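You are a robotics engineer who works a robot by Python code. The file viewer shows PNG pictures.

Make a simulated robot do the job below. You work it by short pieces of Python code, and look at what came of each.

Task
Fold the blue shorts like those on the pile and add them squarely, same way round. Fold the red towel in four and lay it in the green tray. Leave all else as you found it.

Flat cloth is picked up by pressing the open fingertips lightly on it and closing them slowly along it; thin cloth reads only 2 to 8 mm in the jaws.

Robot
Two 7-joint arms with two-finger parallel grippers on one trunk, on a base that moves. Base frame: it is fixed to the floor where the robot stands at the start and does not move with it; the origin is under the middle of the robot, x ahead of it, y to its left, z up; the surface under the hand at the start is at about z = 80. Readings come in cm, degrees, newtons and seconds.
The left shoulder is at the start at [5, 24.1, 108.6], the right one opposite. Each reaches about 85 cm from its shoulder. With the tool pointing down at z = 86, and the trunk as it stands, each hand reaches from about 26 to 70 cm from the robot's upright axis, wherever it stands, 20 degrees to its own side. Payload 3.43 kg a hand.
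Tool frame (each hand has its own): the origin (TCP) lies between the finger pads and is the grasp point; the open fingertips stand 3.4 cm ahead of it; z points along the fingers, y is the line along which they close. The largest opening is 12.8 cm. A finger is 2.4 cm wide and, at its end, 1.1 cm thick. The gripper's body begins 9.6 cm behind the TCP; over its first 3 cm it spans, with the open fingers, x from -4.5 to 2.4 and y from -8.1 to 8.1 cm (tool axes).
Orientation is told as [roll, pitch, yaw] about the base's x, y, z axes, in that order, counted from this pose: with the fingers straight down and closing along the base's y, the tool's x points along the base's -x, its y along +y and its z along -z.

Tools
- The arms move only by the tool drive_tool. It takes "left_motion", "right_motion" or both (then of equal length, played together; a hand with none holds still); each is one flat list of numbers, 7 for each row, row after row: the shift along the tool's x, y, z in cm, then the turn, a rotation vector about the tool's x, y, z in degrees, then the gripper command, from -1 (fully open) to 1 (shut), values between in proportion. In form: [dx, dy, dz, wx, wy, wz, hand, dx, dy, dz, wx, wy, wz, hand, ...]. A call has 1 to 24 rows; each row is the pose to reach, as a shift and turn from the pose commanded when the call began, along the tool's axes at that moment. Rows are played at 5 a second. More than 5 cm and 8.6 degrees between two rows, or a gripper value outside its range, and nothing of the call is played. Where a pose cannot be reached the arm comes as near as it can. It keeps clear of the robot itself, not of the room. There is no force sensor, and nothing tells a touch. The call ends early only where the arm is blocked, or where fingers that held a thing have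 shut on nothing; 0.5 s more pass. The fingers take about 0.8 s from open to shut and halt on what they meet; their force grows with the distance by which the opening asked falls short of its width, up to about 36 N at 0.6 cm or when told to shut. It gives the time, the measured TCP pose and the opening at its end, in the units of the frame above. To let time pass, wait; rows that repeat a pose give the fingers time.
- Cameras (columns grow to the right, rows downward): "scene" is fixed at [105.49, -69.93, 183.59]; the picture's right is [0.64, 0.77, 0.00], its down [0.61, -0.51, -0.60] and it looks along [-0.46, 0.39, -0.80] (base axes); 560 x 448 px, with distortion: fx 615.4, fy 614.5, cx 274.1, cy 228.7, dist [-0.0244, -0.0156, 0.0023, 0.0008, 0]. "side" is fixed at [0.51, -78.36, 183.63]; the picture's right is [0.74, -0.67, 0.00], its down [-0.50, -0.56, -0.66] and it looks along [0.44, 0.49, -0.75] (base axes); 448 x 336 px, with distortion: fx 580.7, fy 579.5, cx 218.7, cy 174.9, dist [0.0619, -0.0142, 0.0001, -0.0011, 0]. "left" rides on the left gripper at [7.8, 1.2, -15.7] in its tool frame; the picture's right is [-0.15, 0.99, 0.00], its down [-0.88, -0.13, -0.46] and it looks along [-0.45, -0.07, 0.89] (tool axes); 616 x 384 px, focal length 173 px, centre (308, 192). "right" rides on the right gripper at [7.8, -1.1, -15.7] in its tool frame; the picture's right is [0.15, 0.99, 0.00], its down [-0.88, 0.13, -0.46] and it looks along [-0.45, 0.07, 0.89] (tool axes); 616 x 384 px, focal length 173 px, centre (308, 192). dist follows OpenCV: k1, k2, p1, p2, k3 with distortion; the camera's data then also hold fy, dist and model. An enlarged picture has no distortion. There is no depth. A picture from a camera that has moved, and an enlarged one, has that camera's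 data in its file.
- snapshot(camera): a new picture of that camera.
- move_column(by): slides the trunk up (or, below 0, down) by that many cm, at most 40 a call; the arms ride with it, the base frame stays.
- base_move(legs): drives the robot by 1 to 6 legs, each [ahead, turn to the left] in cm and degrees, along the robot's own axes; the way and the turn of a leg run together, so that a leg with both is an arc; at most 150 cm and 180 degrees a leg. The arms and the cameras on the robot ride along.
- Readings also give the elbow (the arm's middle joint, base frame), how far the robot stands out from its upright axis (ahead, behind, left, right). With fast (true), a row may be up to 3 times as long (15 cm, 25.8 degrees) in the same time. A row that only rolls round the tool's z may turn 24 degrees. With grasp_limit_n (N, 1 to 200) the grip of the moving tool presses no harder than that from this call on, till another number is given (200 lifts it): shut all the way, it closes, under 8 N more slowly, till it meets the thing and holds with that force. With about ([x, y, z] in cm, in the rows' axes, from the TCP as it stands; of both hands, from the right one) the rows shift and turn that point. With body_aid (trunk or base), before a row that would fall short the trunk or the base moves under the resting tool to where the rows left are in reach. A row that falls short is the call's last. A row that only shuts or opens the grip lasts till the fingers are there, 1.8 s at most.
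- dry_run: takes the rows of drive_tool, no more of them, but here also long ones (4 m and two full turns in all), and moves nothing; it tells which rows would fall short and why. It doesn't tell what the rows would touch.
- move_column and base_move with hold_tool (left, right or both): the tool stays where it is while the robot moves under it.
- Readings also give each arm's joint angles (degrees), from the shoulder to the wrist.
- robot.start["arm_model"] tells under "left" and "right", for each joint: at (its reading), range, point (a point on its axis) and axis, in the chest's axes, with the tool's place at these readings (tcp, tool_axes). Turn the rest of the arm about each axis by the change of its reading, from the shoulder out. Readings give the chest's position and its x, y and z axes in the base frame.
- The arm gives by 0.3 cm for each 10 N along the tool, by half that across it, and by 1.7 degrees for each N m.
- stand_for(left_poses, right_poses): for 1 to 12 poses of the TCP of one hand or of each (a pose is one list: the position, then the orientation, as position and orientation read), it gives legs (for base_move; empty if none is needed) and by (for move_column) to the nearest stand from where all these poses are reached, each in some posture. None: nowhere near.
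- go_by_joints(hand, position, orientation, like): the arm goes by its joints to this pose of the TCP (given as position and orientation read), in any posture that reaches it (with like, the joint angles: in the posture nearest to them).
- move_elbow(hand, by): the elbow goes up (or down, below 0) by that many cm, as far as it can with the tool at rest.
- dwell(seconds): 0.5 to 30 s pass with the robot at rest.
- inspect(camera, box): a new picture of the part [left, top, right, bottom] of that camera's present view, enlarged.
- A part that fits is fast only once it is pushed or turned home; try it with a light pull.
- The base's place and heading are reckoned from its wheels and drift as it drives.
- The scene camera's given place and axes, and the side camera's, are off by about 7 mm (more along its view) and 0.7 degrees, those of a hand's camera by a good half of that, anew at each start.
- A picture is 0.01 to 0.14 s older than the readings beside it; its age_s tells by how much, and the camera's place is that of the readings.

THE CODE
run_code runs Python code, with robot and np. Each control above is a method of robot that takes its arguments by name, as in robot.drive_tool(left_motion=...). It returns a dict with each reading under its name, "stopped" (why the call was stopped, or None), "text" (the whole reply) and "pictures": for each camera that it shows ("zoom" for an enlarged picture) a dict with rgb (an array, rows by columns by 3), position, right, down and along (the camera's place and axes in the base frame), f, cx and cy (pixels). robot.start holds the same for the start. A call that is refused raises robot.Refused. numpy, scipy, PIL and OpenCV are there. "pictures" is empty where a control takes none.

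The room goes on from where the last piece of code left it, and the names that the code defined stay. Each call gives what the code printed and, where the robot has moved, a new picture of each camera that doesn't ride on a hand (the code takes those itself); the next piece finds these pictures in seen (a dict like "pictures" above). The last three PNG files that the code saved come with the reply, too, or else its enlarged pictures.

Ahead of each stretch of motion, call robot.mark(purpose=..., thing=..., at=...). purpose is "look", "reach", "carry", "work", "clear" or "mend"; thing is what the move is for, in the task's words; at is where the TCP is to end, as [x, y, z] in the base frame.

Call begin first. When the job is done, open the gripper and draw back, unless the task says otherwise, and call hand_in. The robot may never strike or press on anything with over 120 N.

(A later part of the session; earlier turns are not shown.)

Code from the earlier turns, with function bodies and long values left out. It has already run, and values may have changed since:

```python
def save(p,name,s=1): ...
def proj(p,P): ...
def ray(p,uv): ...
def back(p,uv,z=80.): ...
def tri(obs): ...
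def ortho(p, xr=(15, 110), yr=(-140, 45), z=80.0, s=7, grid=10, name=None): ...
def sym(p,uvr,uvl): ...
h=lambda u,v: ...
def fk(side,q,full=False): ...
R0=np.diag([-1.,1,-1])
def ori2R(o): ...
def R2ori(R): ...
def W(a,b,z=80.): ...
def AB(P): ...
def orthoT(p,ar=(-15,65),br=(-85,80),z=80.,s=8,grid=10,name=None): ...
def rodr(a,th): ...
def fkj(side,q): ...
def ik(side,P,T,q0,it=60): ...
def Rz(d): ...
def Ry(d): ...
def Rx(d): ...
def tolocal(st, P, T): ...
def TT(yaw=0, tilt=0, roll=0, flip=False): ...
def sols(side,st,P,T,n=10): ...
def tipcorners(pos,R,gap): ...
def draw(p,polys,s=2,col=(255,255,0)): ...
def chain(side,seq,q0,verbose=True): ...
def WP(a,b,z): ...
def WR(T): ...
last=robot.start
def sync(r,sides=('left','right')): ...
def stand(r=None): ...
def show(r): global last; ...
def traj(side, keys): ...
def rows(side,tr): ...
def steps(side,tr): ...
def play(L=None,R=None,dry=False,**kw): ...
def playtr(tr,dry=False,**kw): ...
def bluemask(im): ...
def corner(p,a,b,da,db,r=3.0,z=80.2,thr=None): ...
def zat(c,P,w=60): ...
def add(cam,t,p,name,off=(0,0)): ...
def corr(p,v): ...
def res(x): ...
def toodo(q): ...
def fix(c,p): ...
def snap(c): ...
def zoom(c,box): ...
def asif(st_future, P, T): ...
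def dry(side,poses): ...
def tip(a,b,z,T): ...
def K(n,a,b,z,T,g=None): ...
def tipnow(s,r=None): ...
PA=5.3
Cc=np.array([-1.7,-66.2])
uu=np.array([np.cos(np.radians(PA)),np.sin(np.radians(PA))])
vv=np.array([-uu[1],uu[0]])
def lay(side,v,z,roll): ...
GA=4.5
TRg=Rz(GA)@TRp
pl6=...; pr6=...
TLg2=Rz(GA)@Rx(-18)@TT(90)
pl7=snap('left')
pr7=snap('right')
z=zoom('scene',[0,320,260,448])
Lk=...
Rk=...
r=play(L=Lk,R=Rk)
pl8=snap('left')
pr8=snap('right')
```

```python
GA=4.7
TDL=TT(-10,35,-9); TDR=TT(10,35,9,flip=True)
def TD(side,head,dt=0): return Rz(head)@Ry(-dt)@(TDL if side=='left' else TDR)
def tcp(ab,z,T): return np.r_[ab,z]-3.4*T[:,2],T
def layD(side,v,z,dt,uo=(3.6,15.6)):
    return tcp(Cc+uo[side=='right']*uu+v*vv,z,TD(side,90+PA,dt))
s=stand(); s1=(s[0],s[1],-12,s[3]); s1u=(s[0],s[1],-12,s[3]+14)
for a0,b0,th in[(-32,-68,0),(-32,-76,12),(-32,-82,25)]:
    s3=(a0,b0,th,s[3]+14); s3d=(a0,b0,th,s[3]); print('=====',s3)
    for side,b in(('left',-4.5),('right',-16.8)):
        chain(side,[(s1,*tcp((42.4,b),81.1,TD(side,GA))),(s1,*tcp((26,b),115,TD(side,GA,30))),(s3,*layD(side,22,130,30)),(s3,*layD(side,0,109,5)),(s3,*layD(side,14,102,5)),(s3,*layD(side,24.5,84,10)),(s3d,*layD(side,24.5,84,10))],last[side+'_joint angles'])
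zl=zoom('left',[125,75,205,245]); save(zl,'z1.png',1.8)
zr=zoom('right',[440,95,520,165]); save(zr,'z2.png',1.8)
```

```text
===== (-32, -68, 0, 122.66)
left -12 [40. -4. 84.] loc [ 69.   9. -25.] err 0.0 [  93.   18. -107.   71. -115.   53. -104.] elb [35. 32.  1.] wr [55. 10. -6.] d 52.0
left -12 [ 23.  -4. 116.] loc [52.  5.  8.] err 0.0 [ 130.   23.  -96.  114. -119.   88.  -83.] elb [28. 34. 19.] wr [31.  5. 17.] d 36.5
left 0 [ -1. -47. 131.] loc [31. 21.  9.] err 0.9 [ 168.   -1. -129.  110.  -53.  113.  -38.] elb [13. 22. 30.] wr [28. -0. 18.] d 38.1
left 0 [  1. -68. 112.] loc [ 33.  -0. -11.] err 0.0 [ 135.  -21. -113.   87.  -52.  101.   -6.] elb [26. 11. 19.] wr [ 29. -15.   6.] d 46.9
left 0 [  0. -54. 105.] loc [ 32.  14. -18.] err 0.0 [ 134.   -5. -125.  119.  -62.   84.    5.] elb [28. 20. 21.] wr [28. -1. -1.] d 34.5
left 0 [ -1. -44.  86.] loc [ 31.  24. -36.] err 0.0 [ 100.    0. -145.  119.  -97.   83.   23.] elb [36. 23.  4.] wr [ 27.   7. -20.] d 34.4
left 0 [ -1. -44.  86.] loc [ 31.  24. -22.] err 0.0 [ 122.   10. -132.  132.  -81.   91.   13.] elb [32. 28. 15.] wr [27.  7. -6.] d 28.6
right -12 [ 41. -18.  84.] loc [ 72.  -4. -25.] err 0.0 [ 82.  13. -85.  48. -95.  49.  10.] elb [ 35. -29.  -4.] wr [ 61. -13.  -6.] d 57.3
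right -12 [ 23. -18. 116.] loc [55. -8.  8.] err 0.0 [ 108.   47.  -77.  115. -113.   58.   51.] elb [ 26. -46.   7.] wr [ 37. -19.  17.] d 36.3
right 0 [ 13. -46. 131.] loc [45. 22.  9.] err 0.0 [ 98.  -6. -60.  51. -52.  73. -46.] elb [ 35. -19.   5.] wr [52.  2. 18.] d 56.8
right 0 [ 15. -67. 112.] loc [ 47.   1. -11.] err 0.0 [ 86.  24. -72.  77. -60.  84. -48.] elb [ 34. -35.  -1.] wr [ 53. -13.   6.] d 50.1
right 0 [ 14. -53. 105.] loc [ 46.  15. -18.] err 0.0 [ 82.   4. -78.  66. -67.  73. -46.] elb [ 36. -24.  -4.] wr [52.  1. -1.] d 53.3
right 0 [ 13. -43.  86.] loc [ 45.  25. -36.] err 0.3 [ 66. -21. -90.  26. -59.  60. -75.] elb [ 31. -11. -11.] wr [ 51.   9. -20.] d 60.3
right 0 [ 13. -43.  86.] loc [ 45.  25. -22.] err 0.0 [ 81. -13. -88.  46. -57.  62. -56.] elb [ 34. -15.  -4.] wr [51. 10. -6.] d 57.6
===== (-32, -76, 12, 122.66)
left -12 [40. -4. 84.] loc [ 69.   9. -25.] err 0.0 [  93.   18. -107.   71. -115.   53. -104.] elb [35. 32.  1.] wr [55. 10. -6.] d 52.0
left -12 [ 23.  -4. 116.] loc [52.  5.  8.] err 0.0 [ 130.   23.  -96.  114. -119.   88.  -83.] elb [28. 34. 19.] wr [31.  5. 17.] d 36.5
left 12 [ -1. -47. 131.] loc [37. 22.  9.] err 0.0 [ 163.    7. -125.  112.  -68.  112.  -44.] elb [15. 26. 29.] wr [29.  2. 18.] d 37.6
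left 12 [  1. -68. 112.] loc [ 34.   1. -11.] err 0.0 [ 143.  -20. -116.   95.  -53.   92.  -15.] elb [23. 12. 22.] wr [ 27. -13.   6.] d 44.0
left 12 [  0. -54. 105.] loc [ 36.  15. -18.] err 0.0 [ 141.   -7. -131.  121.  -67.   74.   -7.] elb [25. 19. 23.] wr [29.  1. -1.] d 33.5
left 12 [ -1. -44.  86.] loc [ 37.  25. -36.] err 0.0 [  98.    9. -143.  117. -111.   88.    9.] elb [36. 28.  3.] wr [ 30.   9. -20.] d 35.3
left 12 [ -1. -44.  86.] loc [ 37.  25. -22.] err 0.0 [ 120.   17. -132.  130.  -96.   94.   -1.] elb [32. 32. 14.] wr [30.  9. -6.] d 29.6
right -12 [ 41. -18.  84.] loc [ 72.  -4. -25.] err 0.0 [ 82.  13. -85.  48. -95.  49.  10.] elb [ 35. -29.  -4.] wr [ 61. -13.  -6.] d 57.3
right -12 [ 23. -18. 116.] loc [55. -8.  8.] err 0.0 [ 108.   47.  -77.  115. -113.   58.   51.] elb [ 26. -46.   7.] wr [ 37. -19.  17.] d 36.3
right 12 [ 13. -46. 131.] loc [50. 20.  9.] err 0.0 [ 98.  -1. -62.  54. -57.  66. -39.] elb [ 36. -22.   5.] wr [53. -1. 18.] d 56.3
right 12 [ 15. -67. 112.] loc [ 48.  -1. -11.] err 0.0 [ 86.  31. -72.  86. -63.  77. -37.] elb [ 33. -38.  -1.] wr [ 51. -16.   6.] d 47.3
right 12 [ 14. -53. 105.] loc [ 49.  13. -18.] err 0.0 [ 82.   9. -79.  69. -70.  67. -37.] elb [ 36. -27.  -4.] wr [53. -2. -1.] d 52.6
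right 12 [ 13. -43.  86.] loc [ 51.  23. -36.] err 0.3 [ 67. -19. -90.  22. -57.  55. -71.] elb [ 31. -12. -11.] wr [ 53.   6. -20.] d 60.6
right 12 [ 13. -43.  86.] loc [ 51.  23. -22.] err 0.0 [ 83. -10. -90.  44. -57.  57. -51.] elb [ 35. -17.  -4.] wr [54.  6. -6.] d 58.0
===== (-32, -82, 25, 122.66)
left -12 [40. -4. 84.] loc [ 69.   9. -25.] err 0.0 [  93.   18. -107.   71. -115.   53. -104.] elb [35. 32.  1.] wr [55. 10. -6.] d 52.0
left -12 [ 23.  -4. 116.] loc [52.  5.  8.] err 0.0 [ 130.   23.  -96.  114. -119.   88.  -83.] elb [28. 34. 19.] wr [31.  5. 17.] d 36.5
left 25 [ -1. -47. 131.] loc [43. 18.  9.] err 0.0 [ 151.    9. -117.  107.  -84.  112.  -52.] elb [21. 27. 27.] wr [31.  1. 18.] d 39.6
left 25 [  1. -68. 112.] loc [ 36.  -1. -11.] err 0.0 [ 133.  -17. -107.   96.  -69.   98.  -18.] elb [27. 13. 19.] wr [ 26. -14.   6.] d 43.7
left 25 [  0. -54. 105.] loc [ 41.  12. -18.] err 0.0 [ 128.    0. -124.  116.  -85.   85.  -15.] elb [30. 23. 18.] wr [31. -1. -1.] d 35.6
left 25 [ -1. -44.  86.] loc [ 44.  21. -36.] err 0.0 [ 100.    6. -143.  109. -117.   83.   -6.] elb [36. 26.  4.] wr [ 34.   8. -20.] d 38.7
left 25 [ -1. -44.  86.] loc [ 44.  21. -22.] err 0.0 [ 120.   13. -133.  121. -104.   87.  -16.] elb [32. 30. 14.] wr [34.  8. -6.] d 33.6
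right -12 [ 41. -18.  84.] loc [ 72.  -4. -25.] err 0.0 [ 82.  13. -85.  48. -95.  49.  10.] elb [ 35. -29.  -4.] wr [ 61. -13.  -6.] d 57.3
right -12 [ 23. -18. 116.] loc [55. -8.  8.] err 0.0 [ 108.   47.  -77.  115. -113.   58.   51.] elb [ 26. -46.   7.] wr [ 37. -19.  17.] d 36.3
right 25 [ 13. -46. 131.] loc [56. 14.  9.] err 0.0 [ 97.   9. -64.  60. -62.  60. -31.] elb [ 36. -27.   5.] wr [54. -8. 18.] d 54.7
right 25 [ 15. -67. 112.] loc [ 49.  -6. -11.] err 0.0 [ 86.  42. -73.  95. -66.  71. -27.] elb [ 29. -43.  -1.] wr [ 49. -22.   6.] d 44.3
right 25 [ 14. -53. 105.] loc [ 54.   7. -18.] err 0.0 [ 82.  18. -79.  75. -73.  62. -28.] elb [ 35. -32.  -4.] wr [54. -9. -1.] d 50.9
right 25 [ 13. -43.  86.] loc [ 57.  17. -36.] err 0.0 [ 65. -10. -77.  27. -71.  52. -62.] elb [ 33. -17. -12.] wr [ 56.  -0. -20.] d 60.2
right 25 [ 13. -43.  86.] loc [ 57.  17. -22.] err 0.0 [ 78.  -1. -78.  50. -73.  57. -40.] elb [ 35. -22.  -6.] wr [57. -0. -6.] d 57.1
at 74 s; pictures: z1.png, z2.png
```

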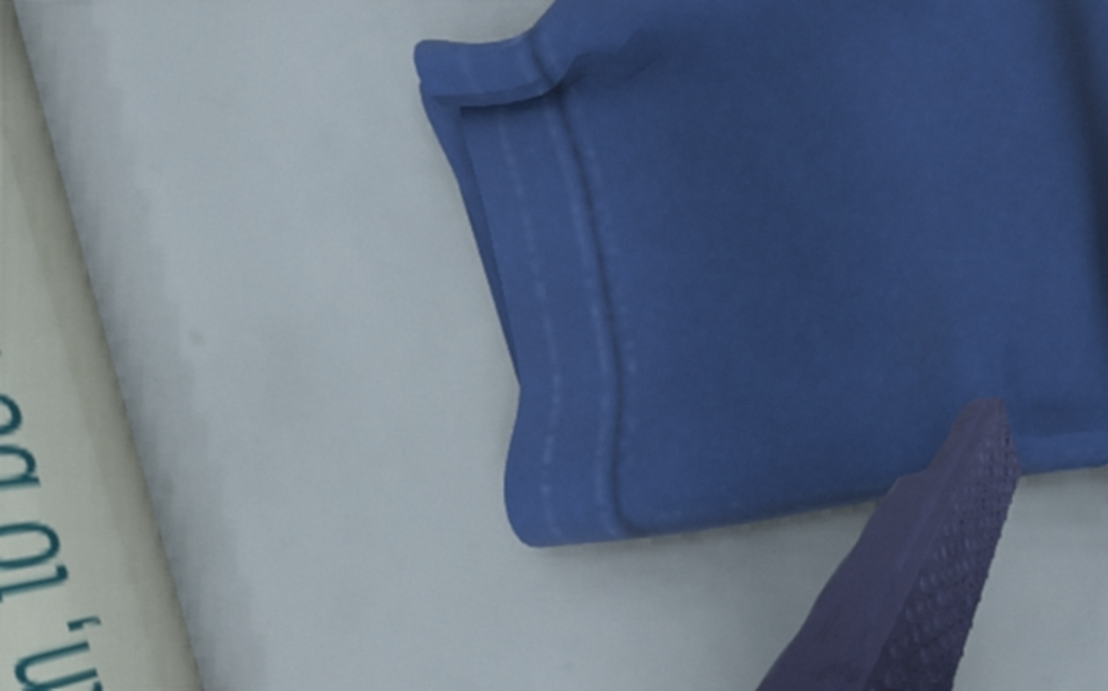

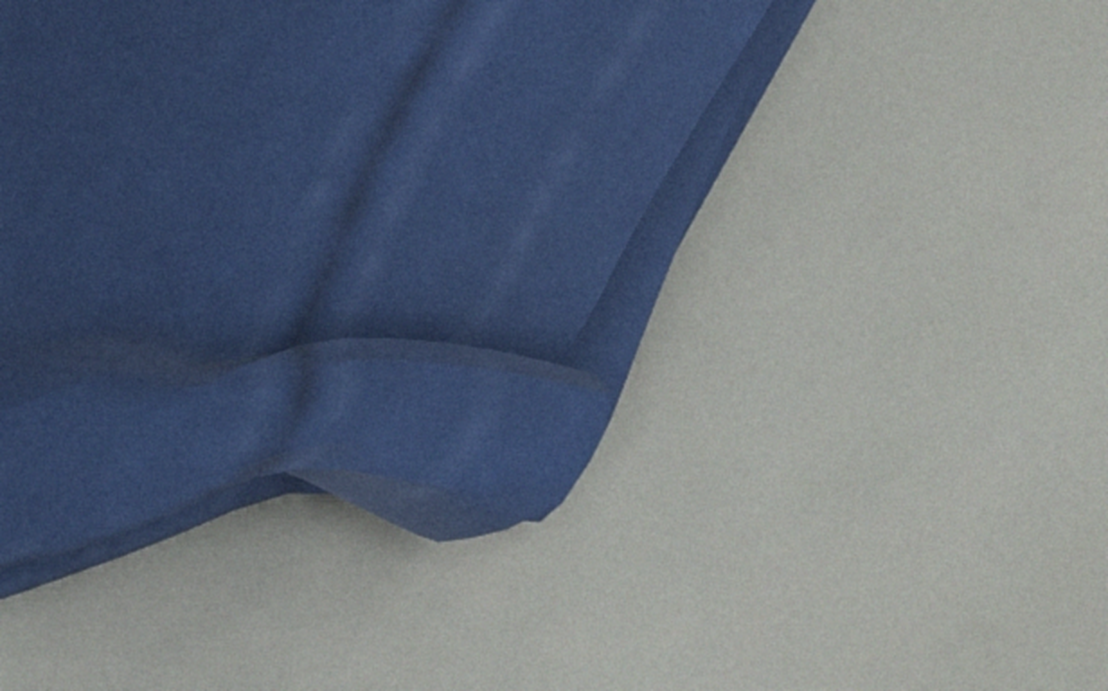

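```python
robot.mark(purpose='reach',thing='blue shorts (both ends of the waistband)',at=list(W(40.5,-19,84)))
r=robot.base_move(legs=[[0,float(-12-stand()[2])]]); sync(r); show(r); print(tipnow('left'),tipnow('right'))
Lk=[K(8,30,7,90,Rx(-12)@Rz(45)@Ry(-12)@R0,5.5),K(9,41,-2.5,87.5,TD('left',GA),4.6)]
Rk=[K(8,36,-17,90,Rx(5)@Ry(-18)@Rz(-120)@R0,5.5),K(9,41.5,-18.7,87.5,TD('right',GA),4.8)]
r=play(L=Lk,R=Rk,dry=True)
if 'every row is in reach' in r['text'] and max(steps('left',traj('left',Lk))[1],steps('right',traj('right',Rk))[1])<8.6:
    r=play(L=Lk,R=Rk)
    pl9=snap('left'); pr9=snap('right'); save(pr9,'r.png',2); save(pl9,'l.png',2)
    orthoT(pr9,(30,52),(-30,8),81,25,2,'o1.png')
```

```text
t 75.9 stopped None stand [-29.1   1.1 -12.  108.7]
  left ab [18.96  8.07 91.23] ori [0.0, 18.2, 112.5] gap 7.02 q [98.8, 52.2, -91.4, 111.8, -83.2, 75.0, 1.0] err [0. 0. 0.]
  right ab [ 26.1  -13.35  91.48] ori [0.2, -0.1, -67.9] gap 6.97 q [96.4, 3.7, -88.8, 51.6, -86.2, 95.2, -72.8] err [0. 0. 0.]
[19.31  7.07 88.  ] [ 26.11 -13.36  88.08]
rows 17 {'left': (np.float64(1.9), np.float64(8.3)), 'right': (np.float64(1.5), np.float64(6.6))}
every row is in reach
rows 17 {'left': (np.float64(1.9), np.float64(8.3)), 'right': (np.float64(1.5), np.float64(6.6))}
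t 79.8 stopped None stand [-29.1   1.1 -11.9 108.8]
  left ab [38.98 -1.9  90.15] ori [-11.0, -36.0, 4.2] gap 4.71 q [96.4, 23.7, -99.8, 78.2, -114.0, 61.1, -107.3] err [-0.04 -0.02 -0.05]
  right ab [ 39.64 -19.56  90.17] ori [-10.9, 36.2, -168.7] gap 4.85 q [87.0, 17.3, -83.0, 53.6, -94.4, 55.7, 11.9] err [-0.01  0.06 -0.03]
at 80 s; pictures: scene, side, r.png, l.png, o1.png
```

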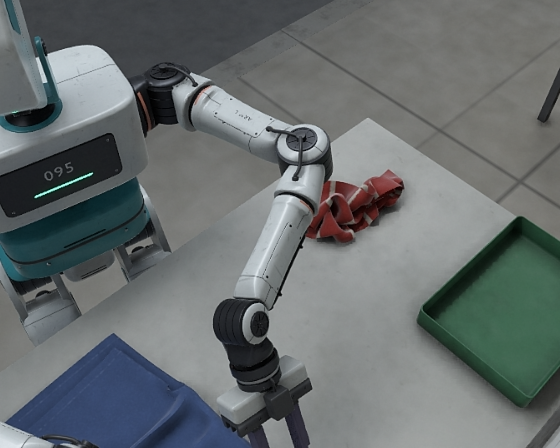

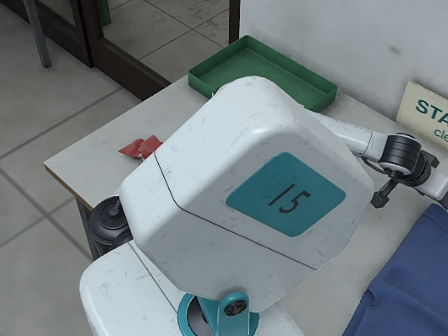

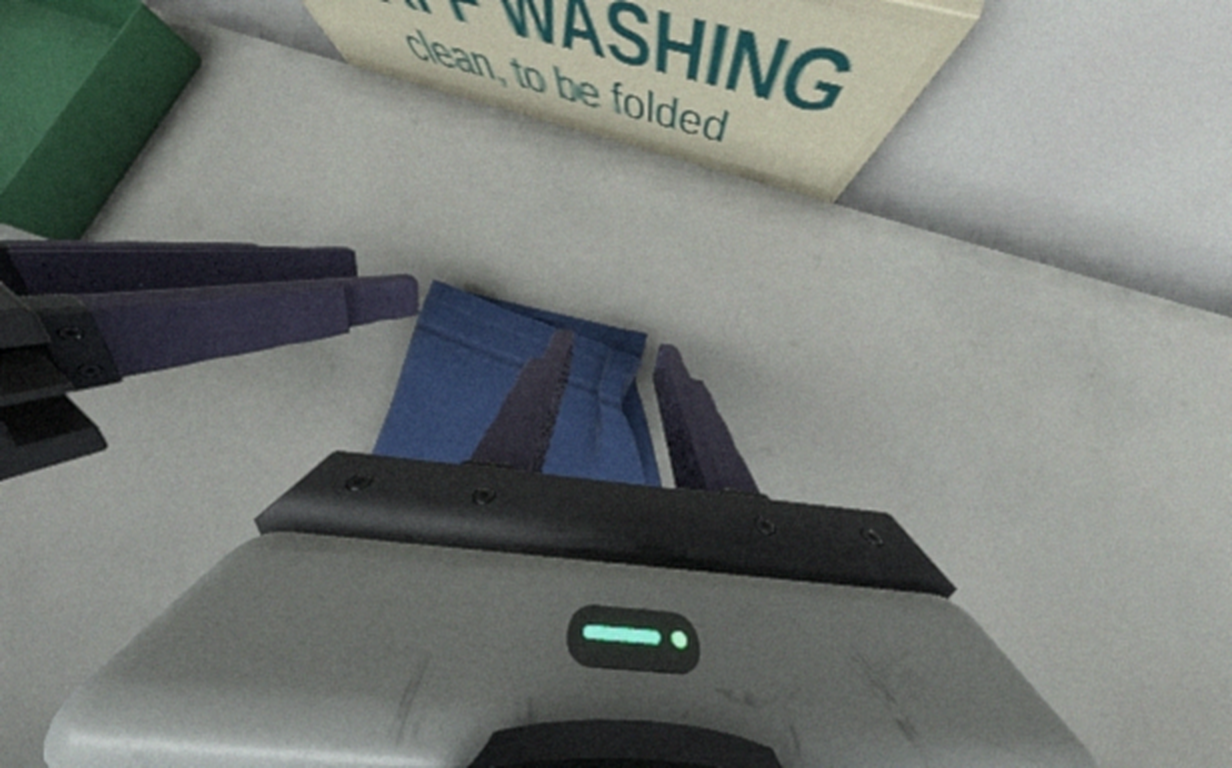

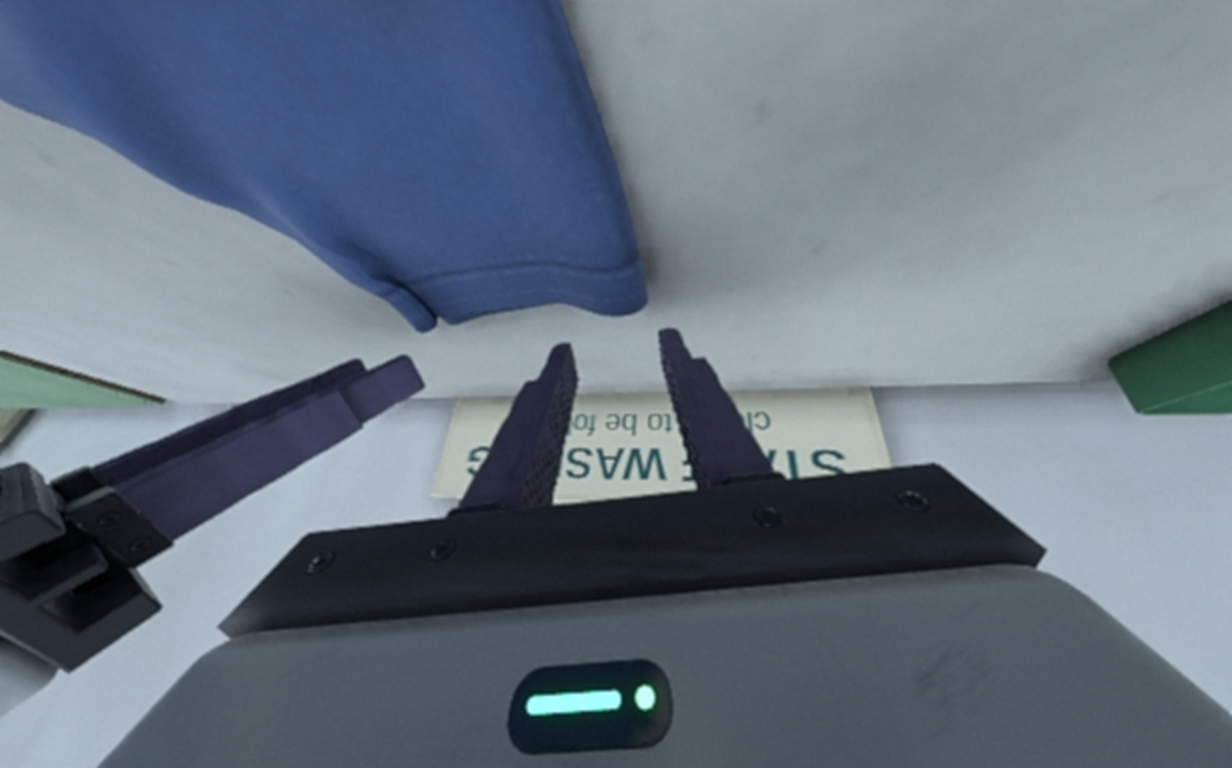

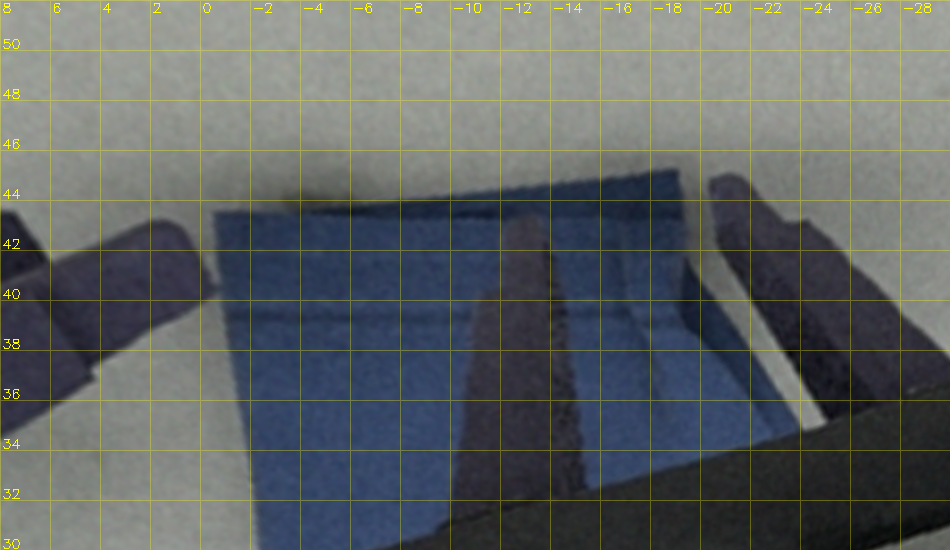

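```python
TL=TD('left',GA); TR=TD('right',GA)
Lk=[K(3,41.8,-2.35,83.5,TL,4.7),K(4,41.8,-2.35,81.15,TL,4.7),K(4,41.9,-2.35,81.08,TL,4.7),K(1,41.9,-2.35,81.08,TL,4.7),K(7,41.9,-3.3,81.25,TL,1.8),K(1,41.9,-3.45,81.3,TL,0),K(3,41.9,-3.5,81.35,TL,0)]
Rk=[K(3,41.9,-18.1,83.5,TR,4.8),K(4,41.9,-18.1,81.15,TR,4.8),K(4,44.1,-18.0,81.12,TR,4.8),K(1,44.1,-18.0,81.05,TR,4.8),K(7,43.9,-16.9,81.2,TR,1.8),K(1,43.9,-16.75,81.25,TR,0),K(3,43.9,-16.7,81.3,TR,0)]
r=play(L=Lk,R=Rk,dry=True)
if 'every row is in reach' in r['text']:
    r=play(L=Lk,R=Rk)
    z=zoom('right',[180,110,400,250]); save(z,'z1.png',1.8)
    z=zoom('left',[170,100,390,240]); save(z,'z2.png',1.8)
```

```text
rows 23 {'left': (np.float64(1.6), np.float64(0.0)), 'right': (np.float64(1.6), np.float64(0.0))}
every row is in reach
rows 23 {'left': (np.float64(1.6), np.float64(0.0)), 'right': (np.float64(1.6), np.float64(0.0))}
t 85.2 stopped None stand [-29.1   1.1 -12.  108.8]
  left ab [39.9  -2.86 84.13] ori [-10.6, -36.1, 4.2] gap 0.46 q [90.4, 20.2, -102.0, 72.6, -118.6, 56.0, -105.5] err [-0.02  0.03  0.08]
  right ab [ 42.02 -17.62  84.03] ori [-11.4, 36.1, -169.0] gap 0.85 q [81.5, 8.0, -82.5, 38.4, -93.4, 50.2, 4.0] err [-0.03  0.    0.03]
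at 85 s; pictures: scene, side, z1.png, z2.png
```

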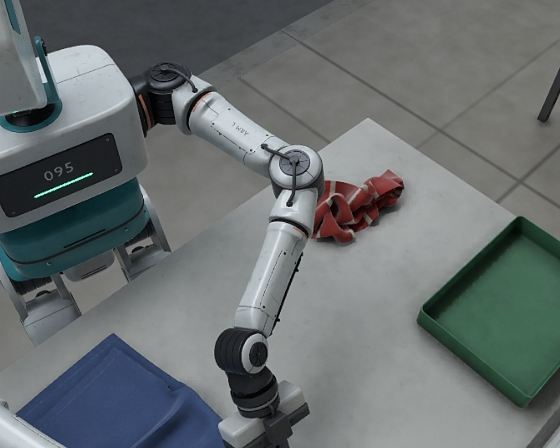

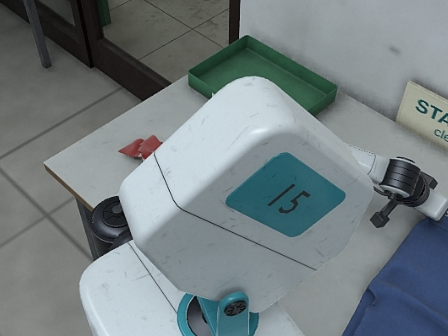

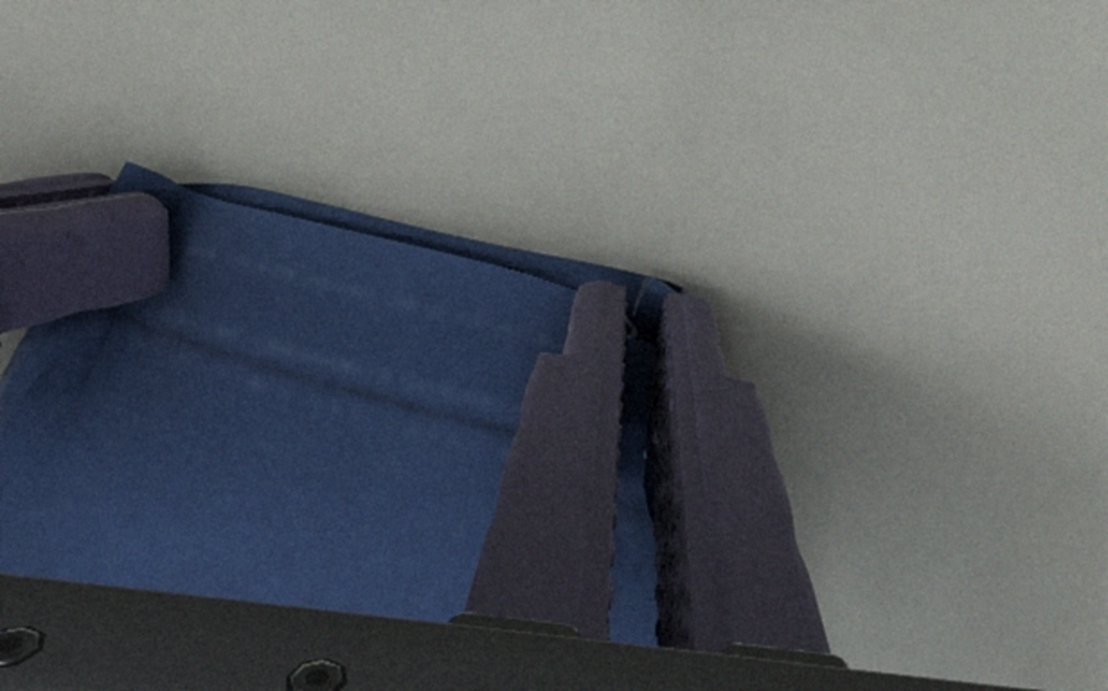

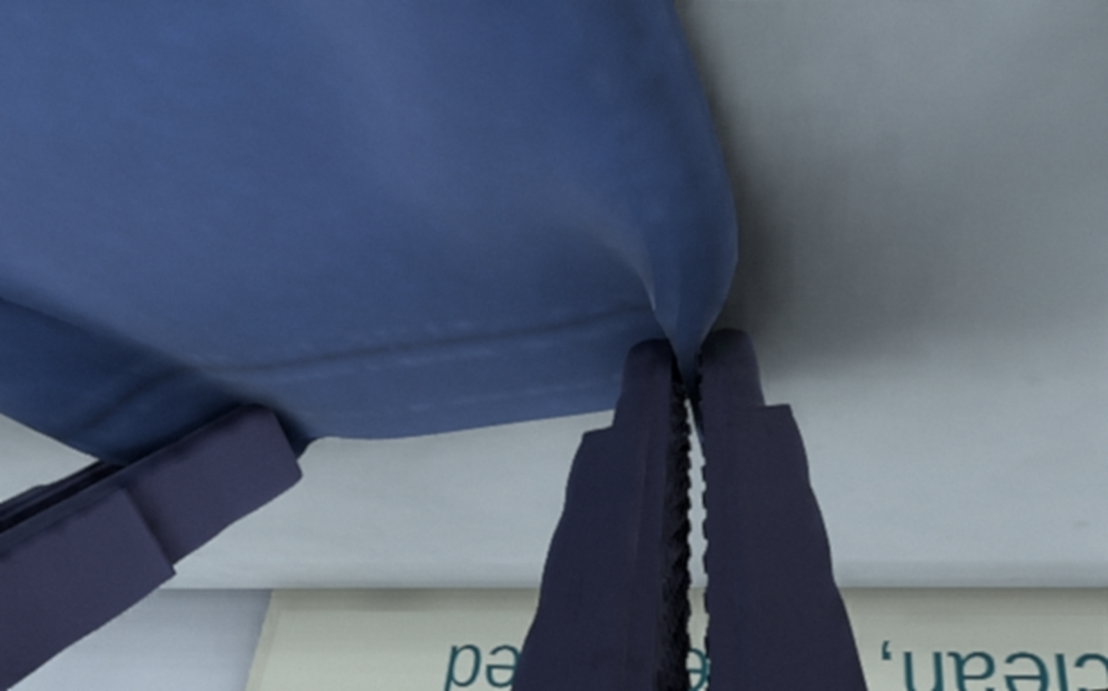

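```python
robot.mark(purpose='carry',thing='blue shorts',at=list(W(24,-18,116)))
def Kh(n,side,a,z,dt,b):
    return K(n,a,b,z,TD(side,GA,dt),0)
r=play(L=[Kh(3,'left',41.3,84,2,-3.5),Kh(5,'left',37,93,9,-3.9)],R=[Kh(3,'right',43.2,84,2,-16.7),Kh(5,'right',38.6,93,9,-17.2)])
pl10=snap('left'); pr10=snap('right'); save(pr10,'r.png',2); save(pl10,'l.png',2)
z=zoom('right',[220,110,400,230]); save(z,'z1.png',1.8)
```

```text
rows 8 {'left': (np.float64(2.6), np.float64(1.4)), 'right': (np.float64(2.6), np.float64(1.4))}
t 87.2 stopped None stand [-29.1   1.1 -11.9 108.8]
  left ab [34.69 -3.25 95.35] ori [-10.4, -45.0, 3.8] gap 0.46 q [101.6, 25.6, -99.8, 94.1, -124.3, 68.5, -93.8] err [ 0.06  0.08 -0.01]
  right ab [ 36.35 -18.07  95.37] ori [-10.2, 44.8, -168.1] gap 0.85 q [89.9, 27.6, -84.0, 76.7, -104.3, 51.6, 28.0] err [-0.    0.09  0.01]
at 88 s; pictures: scene, side, r.png, l.png, z1.png
```

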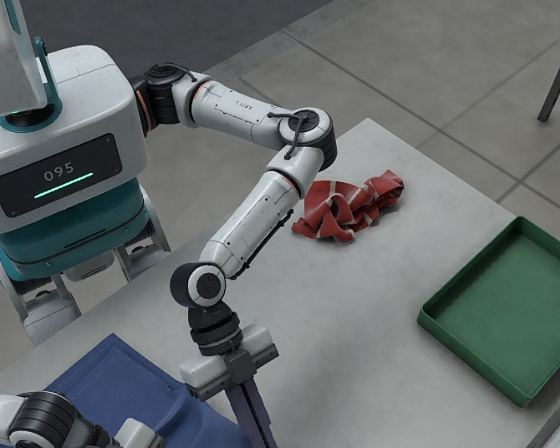

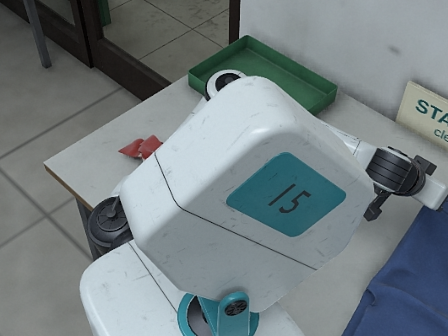

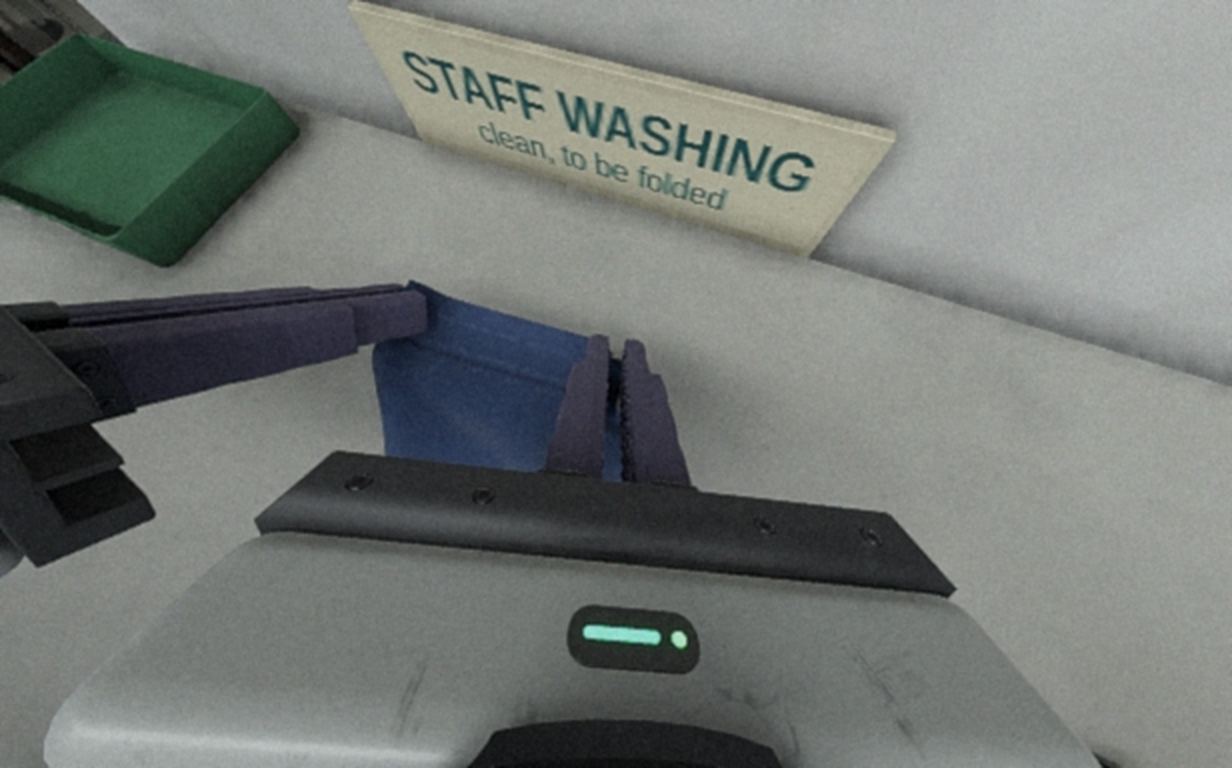

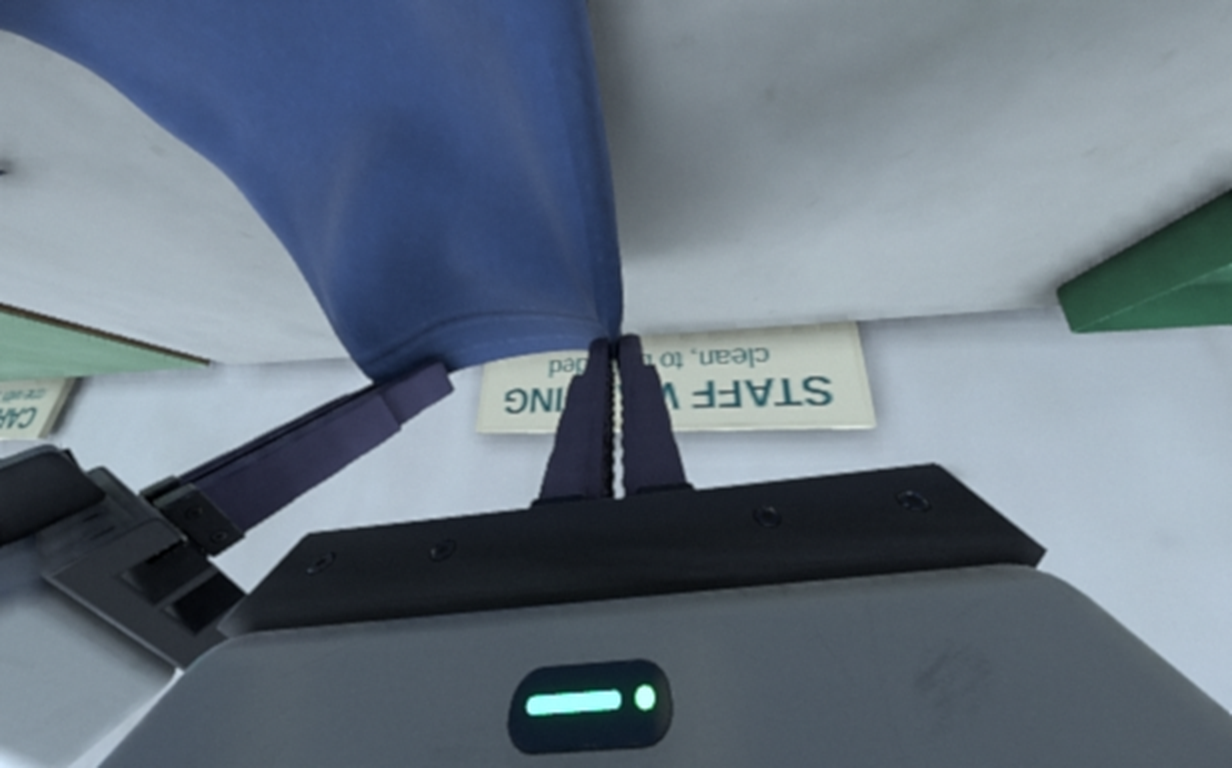

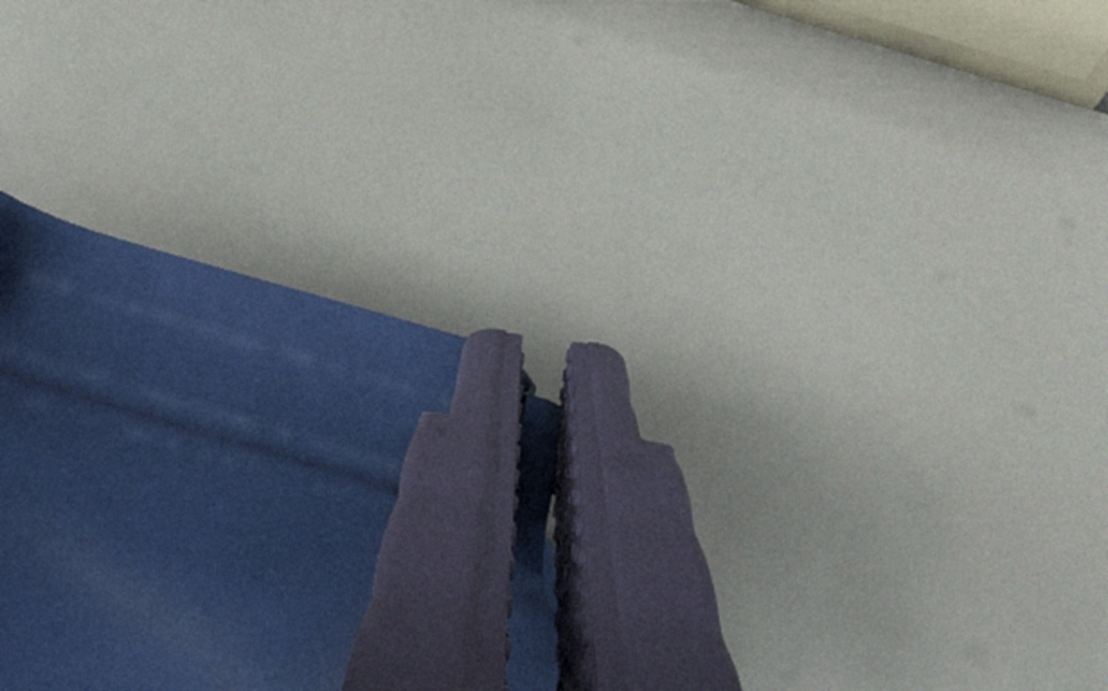

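```python
r=play(L=[Kh(5,'left',30.5,105,20,-4.4),Kh(5,'left',25,115,30,-4.9)],R=[Kh(5,'right',31.9,105,20,-17.8),Kh(5,'right',26.2,115,30,-18.3)])
z=zoom('scene',[40,290,260,448]); save(z,'z1.png',2)
pl10=snap('left'); save(pl10,'l.png',2)
z=zoom('side',[300,20,448,336]); save(z,'z2.png',2)
```

```text
rows 10 {'left': (np.float64(2.9), np.float64(2.2)), 'right': (np.float64(2.9), np.float64(2.2))}
t 90.1 stopped None stand [-29.1   1.1 -11.9 108.6]
  left ab [ 22.    -4.38 116.32] ori [-7.1, -65.9, 1.0] gap 0.46 q [125.6, 22.2, -90.9, 114.4, -120.8, 92.3, -83.7] err [ 0.07  0.01 -0.06]
  right ab [ 23.33 -19.25 116.41] ori [-5.9, 65.9, -164.2] gap 0.85 q [104.7, 48.8, -73.6, 113.4, -111.4, 58.5, 46.2] err [0.07 0.07 0.03]
at 92 s; pictures: scene, side, z1.png, l.png, z2.png
```

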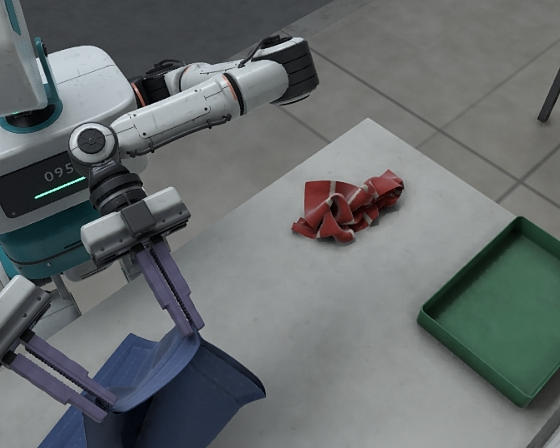

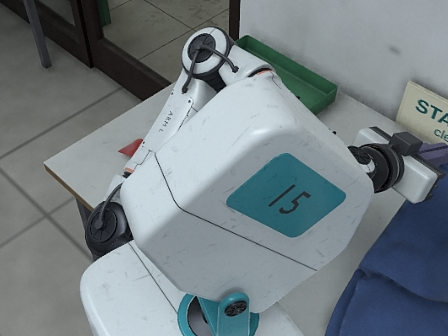

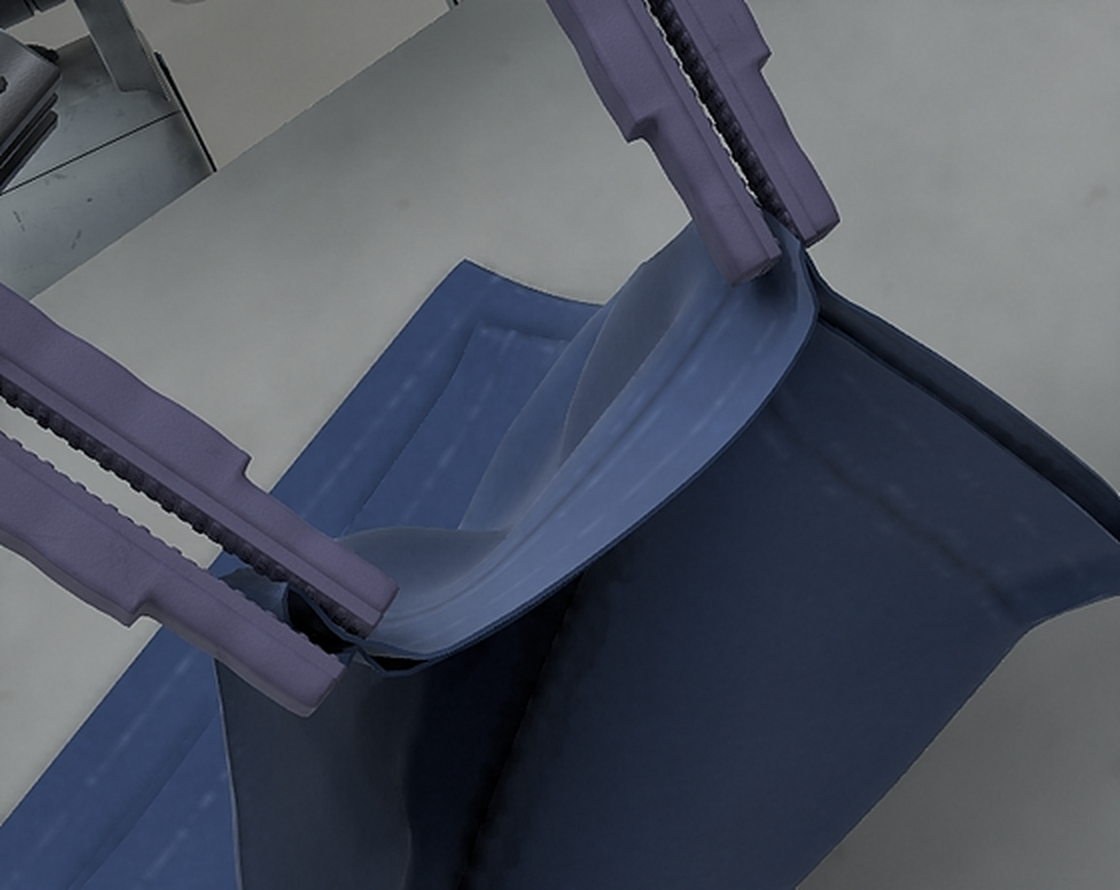

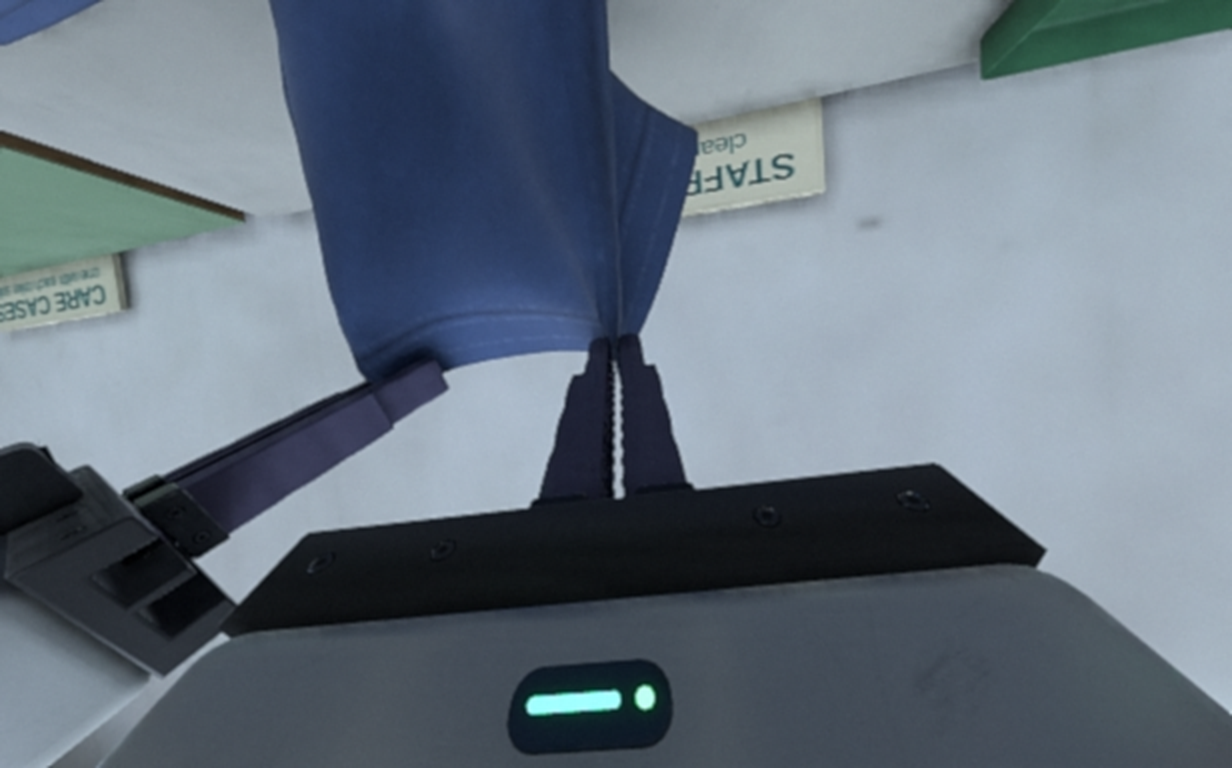

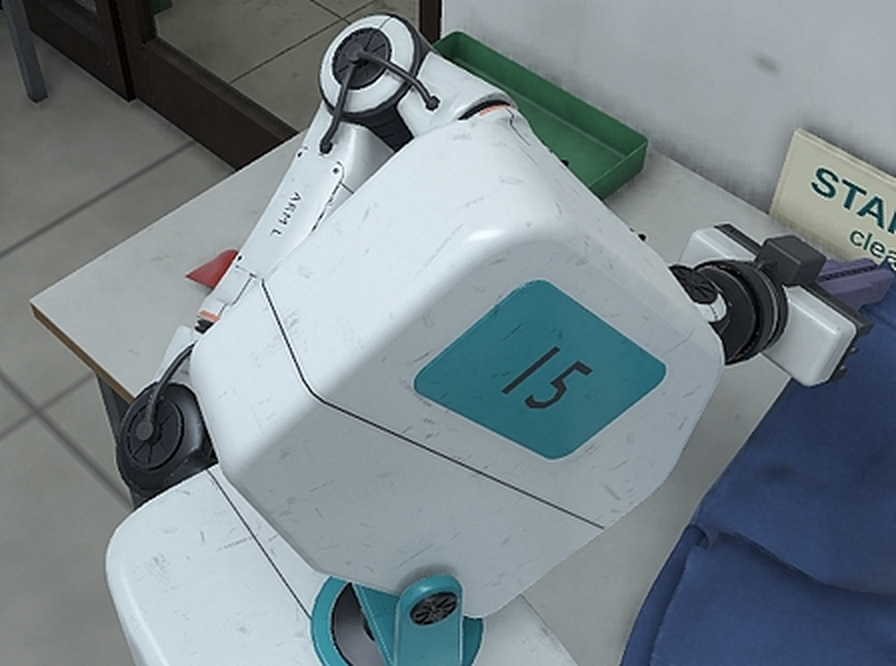

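```python
zs=zoom('scene',[20,300,300,448]); save(zs,'z1.png',2.2)
pr10=snap('right'); save(pr10,'r.png',2)
S=snap('scene')
for a,b in[((266,394),(697,130)),((243,406),(650,105))]:
    X,e=tri([(S,a),(pl10,np.array(b)/2)]); print(AB(X).round(1),e)
print(tipnow('left'),tipnow('right'))
```

```text
[32.3  0.8 99.5] [array([-0.5,  0.5]), array([0.7, 0. ])]
[30.9 -2.4 98. ] [array([-0.1,  0.1]), array([ 0.1, -0. ])]
[ 25.06  -4.9  114.94] [ 26.27 -18.22 115.03]
at 92 s; pictures: z1.png, r.png
```

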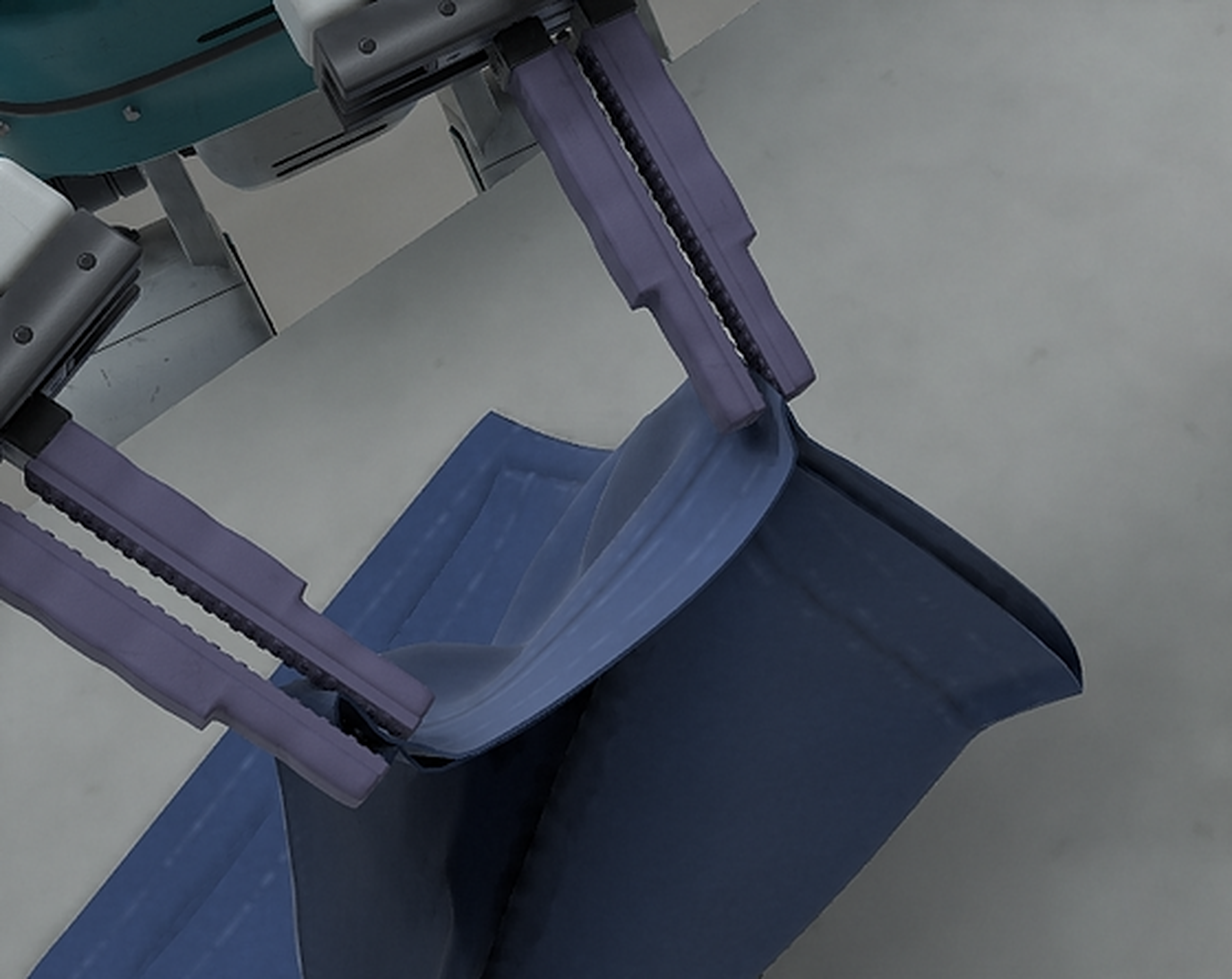

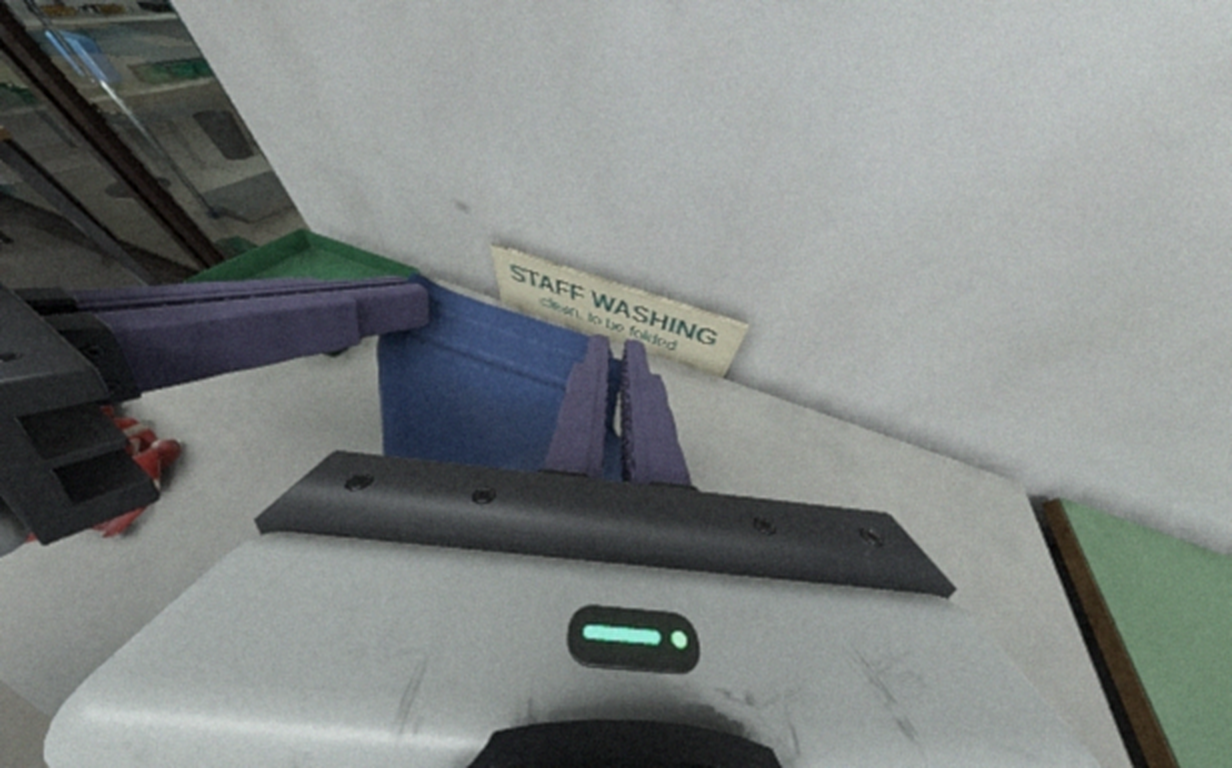

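```python
robot.mark(purpose='mend',thing='blue shorts (lay the lower half back under the upper)',at=list(W(31,-10,104)))
TLr=Rz(-3)@TT(-10,35,-45)
Lk=[K(6,29,-8,109.5,Rz(2)@Ry(-14)@TT(-10,35,-27),0),K(7,33.5,-11.5,102,TLr,0)]
Rk=[K(6,29.6,-21.3,108.5,TD('right',2,15),0),K(7,33,-24.6,99.5,TD('right',-3,0),0)]
r=play(L=Lk,R=Rk,dry=True)
if 'every row is in reach' in r['text']:
    r=play(L=Lk,R=Rk)
    pl11=snap('left'); pr11=snap('right'); save(pr11,'r.png',2); save(pl11,'l.png',2)
    z=zoom('scene',[40,290,260,448]); save(z,'z1.png',2)
```

```text
rows 13 {'left': (np.float64(1.4), np.float64(4.2)), 'right': (np.float64(1.5), np.float64(2.5))}
every row is in reach
rows 13 {'left': (np.float64(1.4), np.float64(4.2)), 'right': (np.float64(1.5), np.float64(2.5))}
t 95.5 stopped None stand [-29.1   1.1 -12.  108.7]
  left ab [ 31.71  -9.14 103.68] ori [-53.9, -30.4, 21.0] gap 0.46 q [95.0, 35.8, -84.1, 98.2, -113.4, 44.6, -92.5] err [ 0.    0.05 -0.05]
  right ab [ 31.03 -25.3  102.12] ori [-10.9, 35.9, -176.4] gap 0.83 q [98.6, 36.0, -80.9, 81.1, -95.2, 69.1, 31.0] err [-0.01 -0.03 -0.08]
at 97 s; pictures: scene, side, r.png, l.png, z1.png
```

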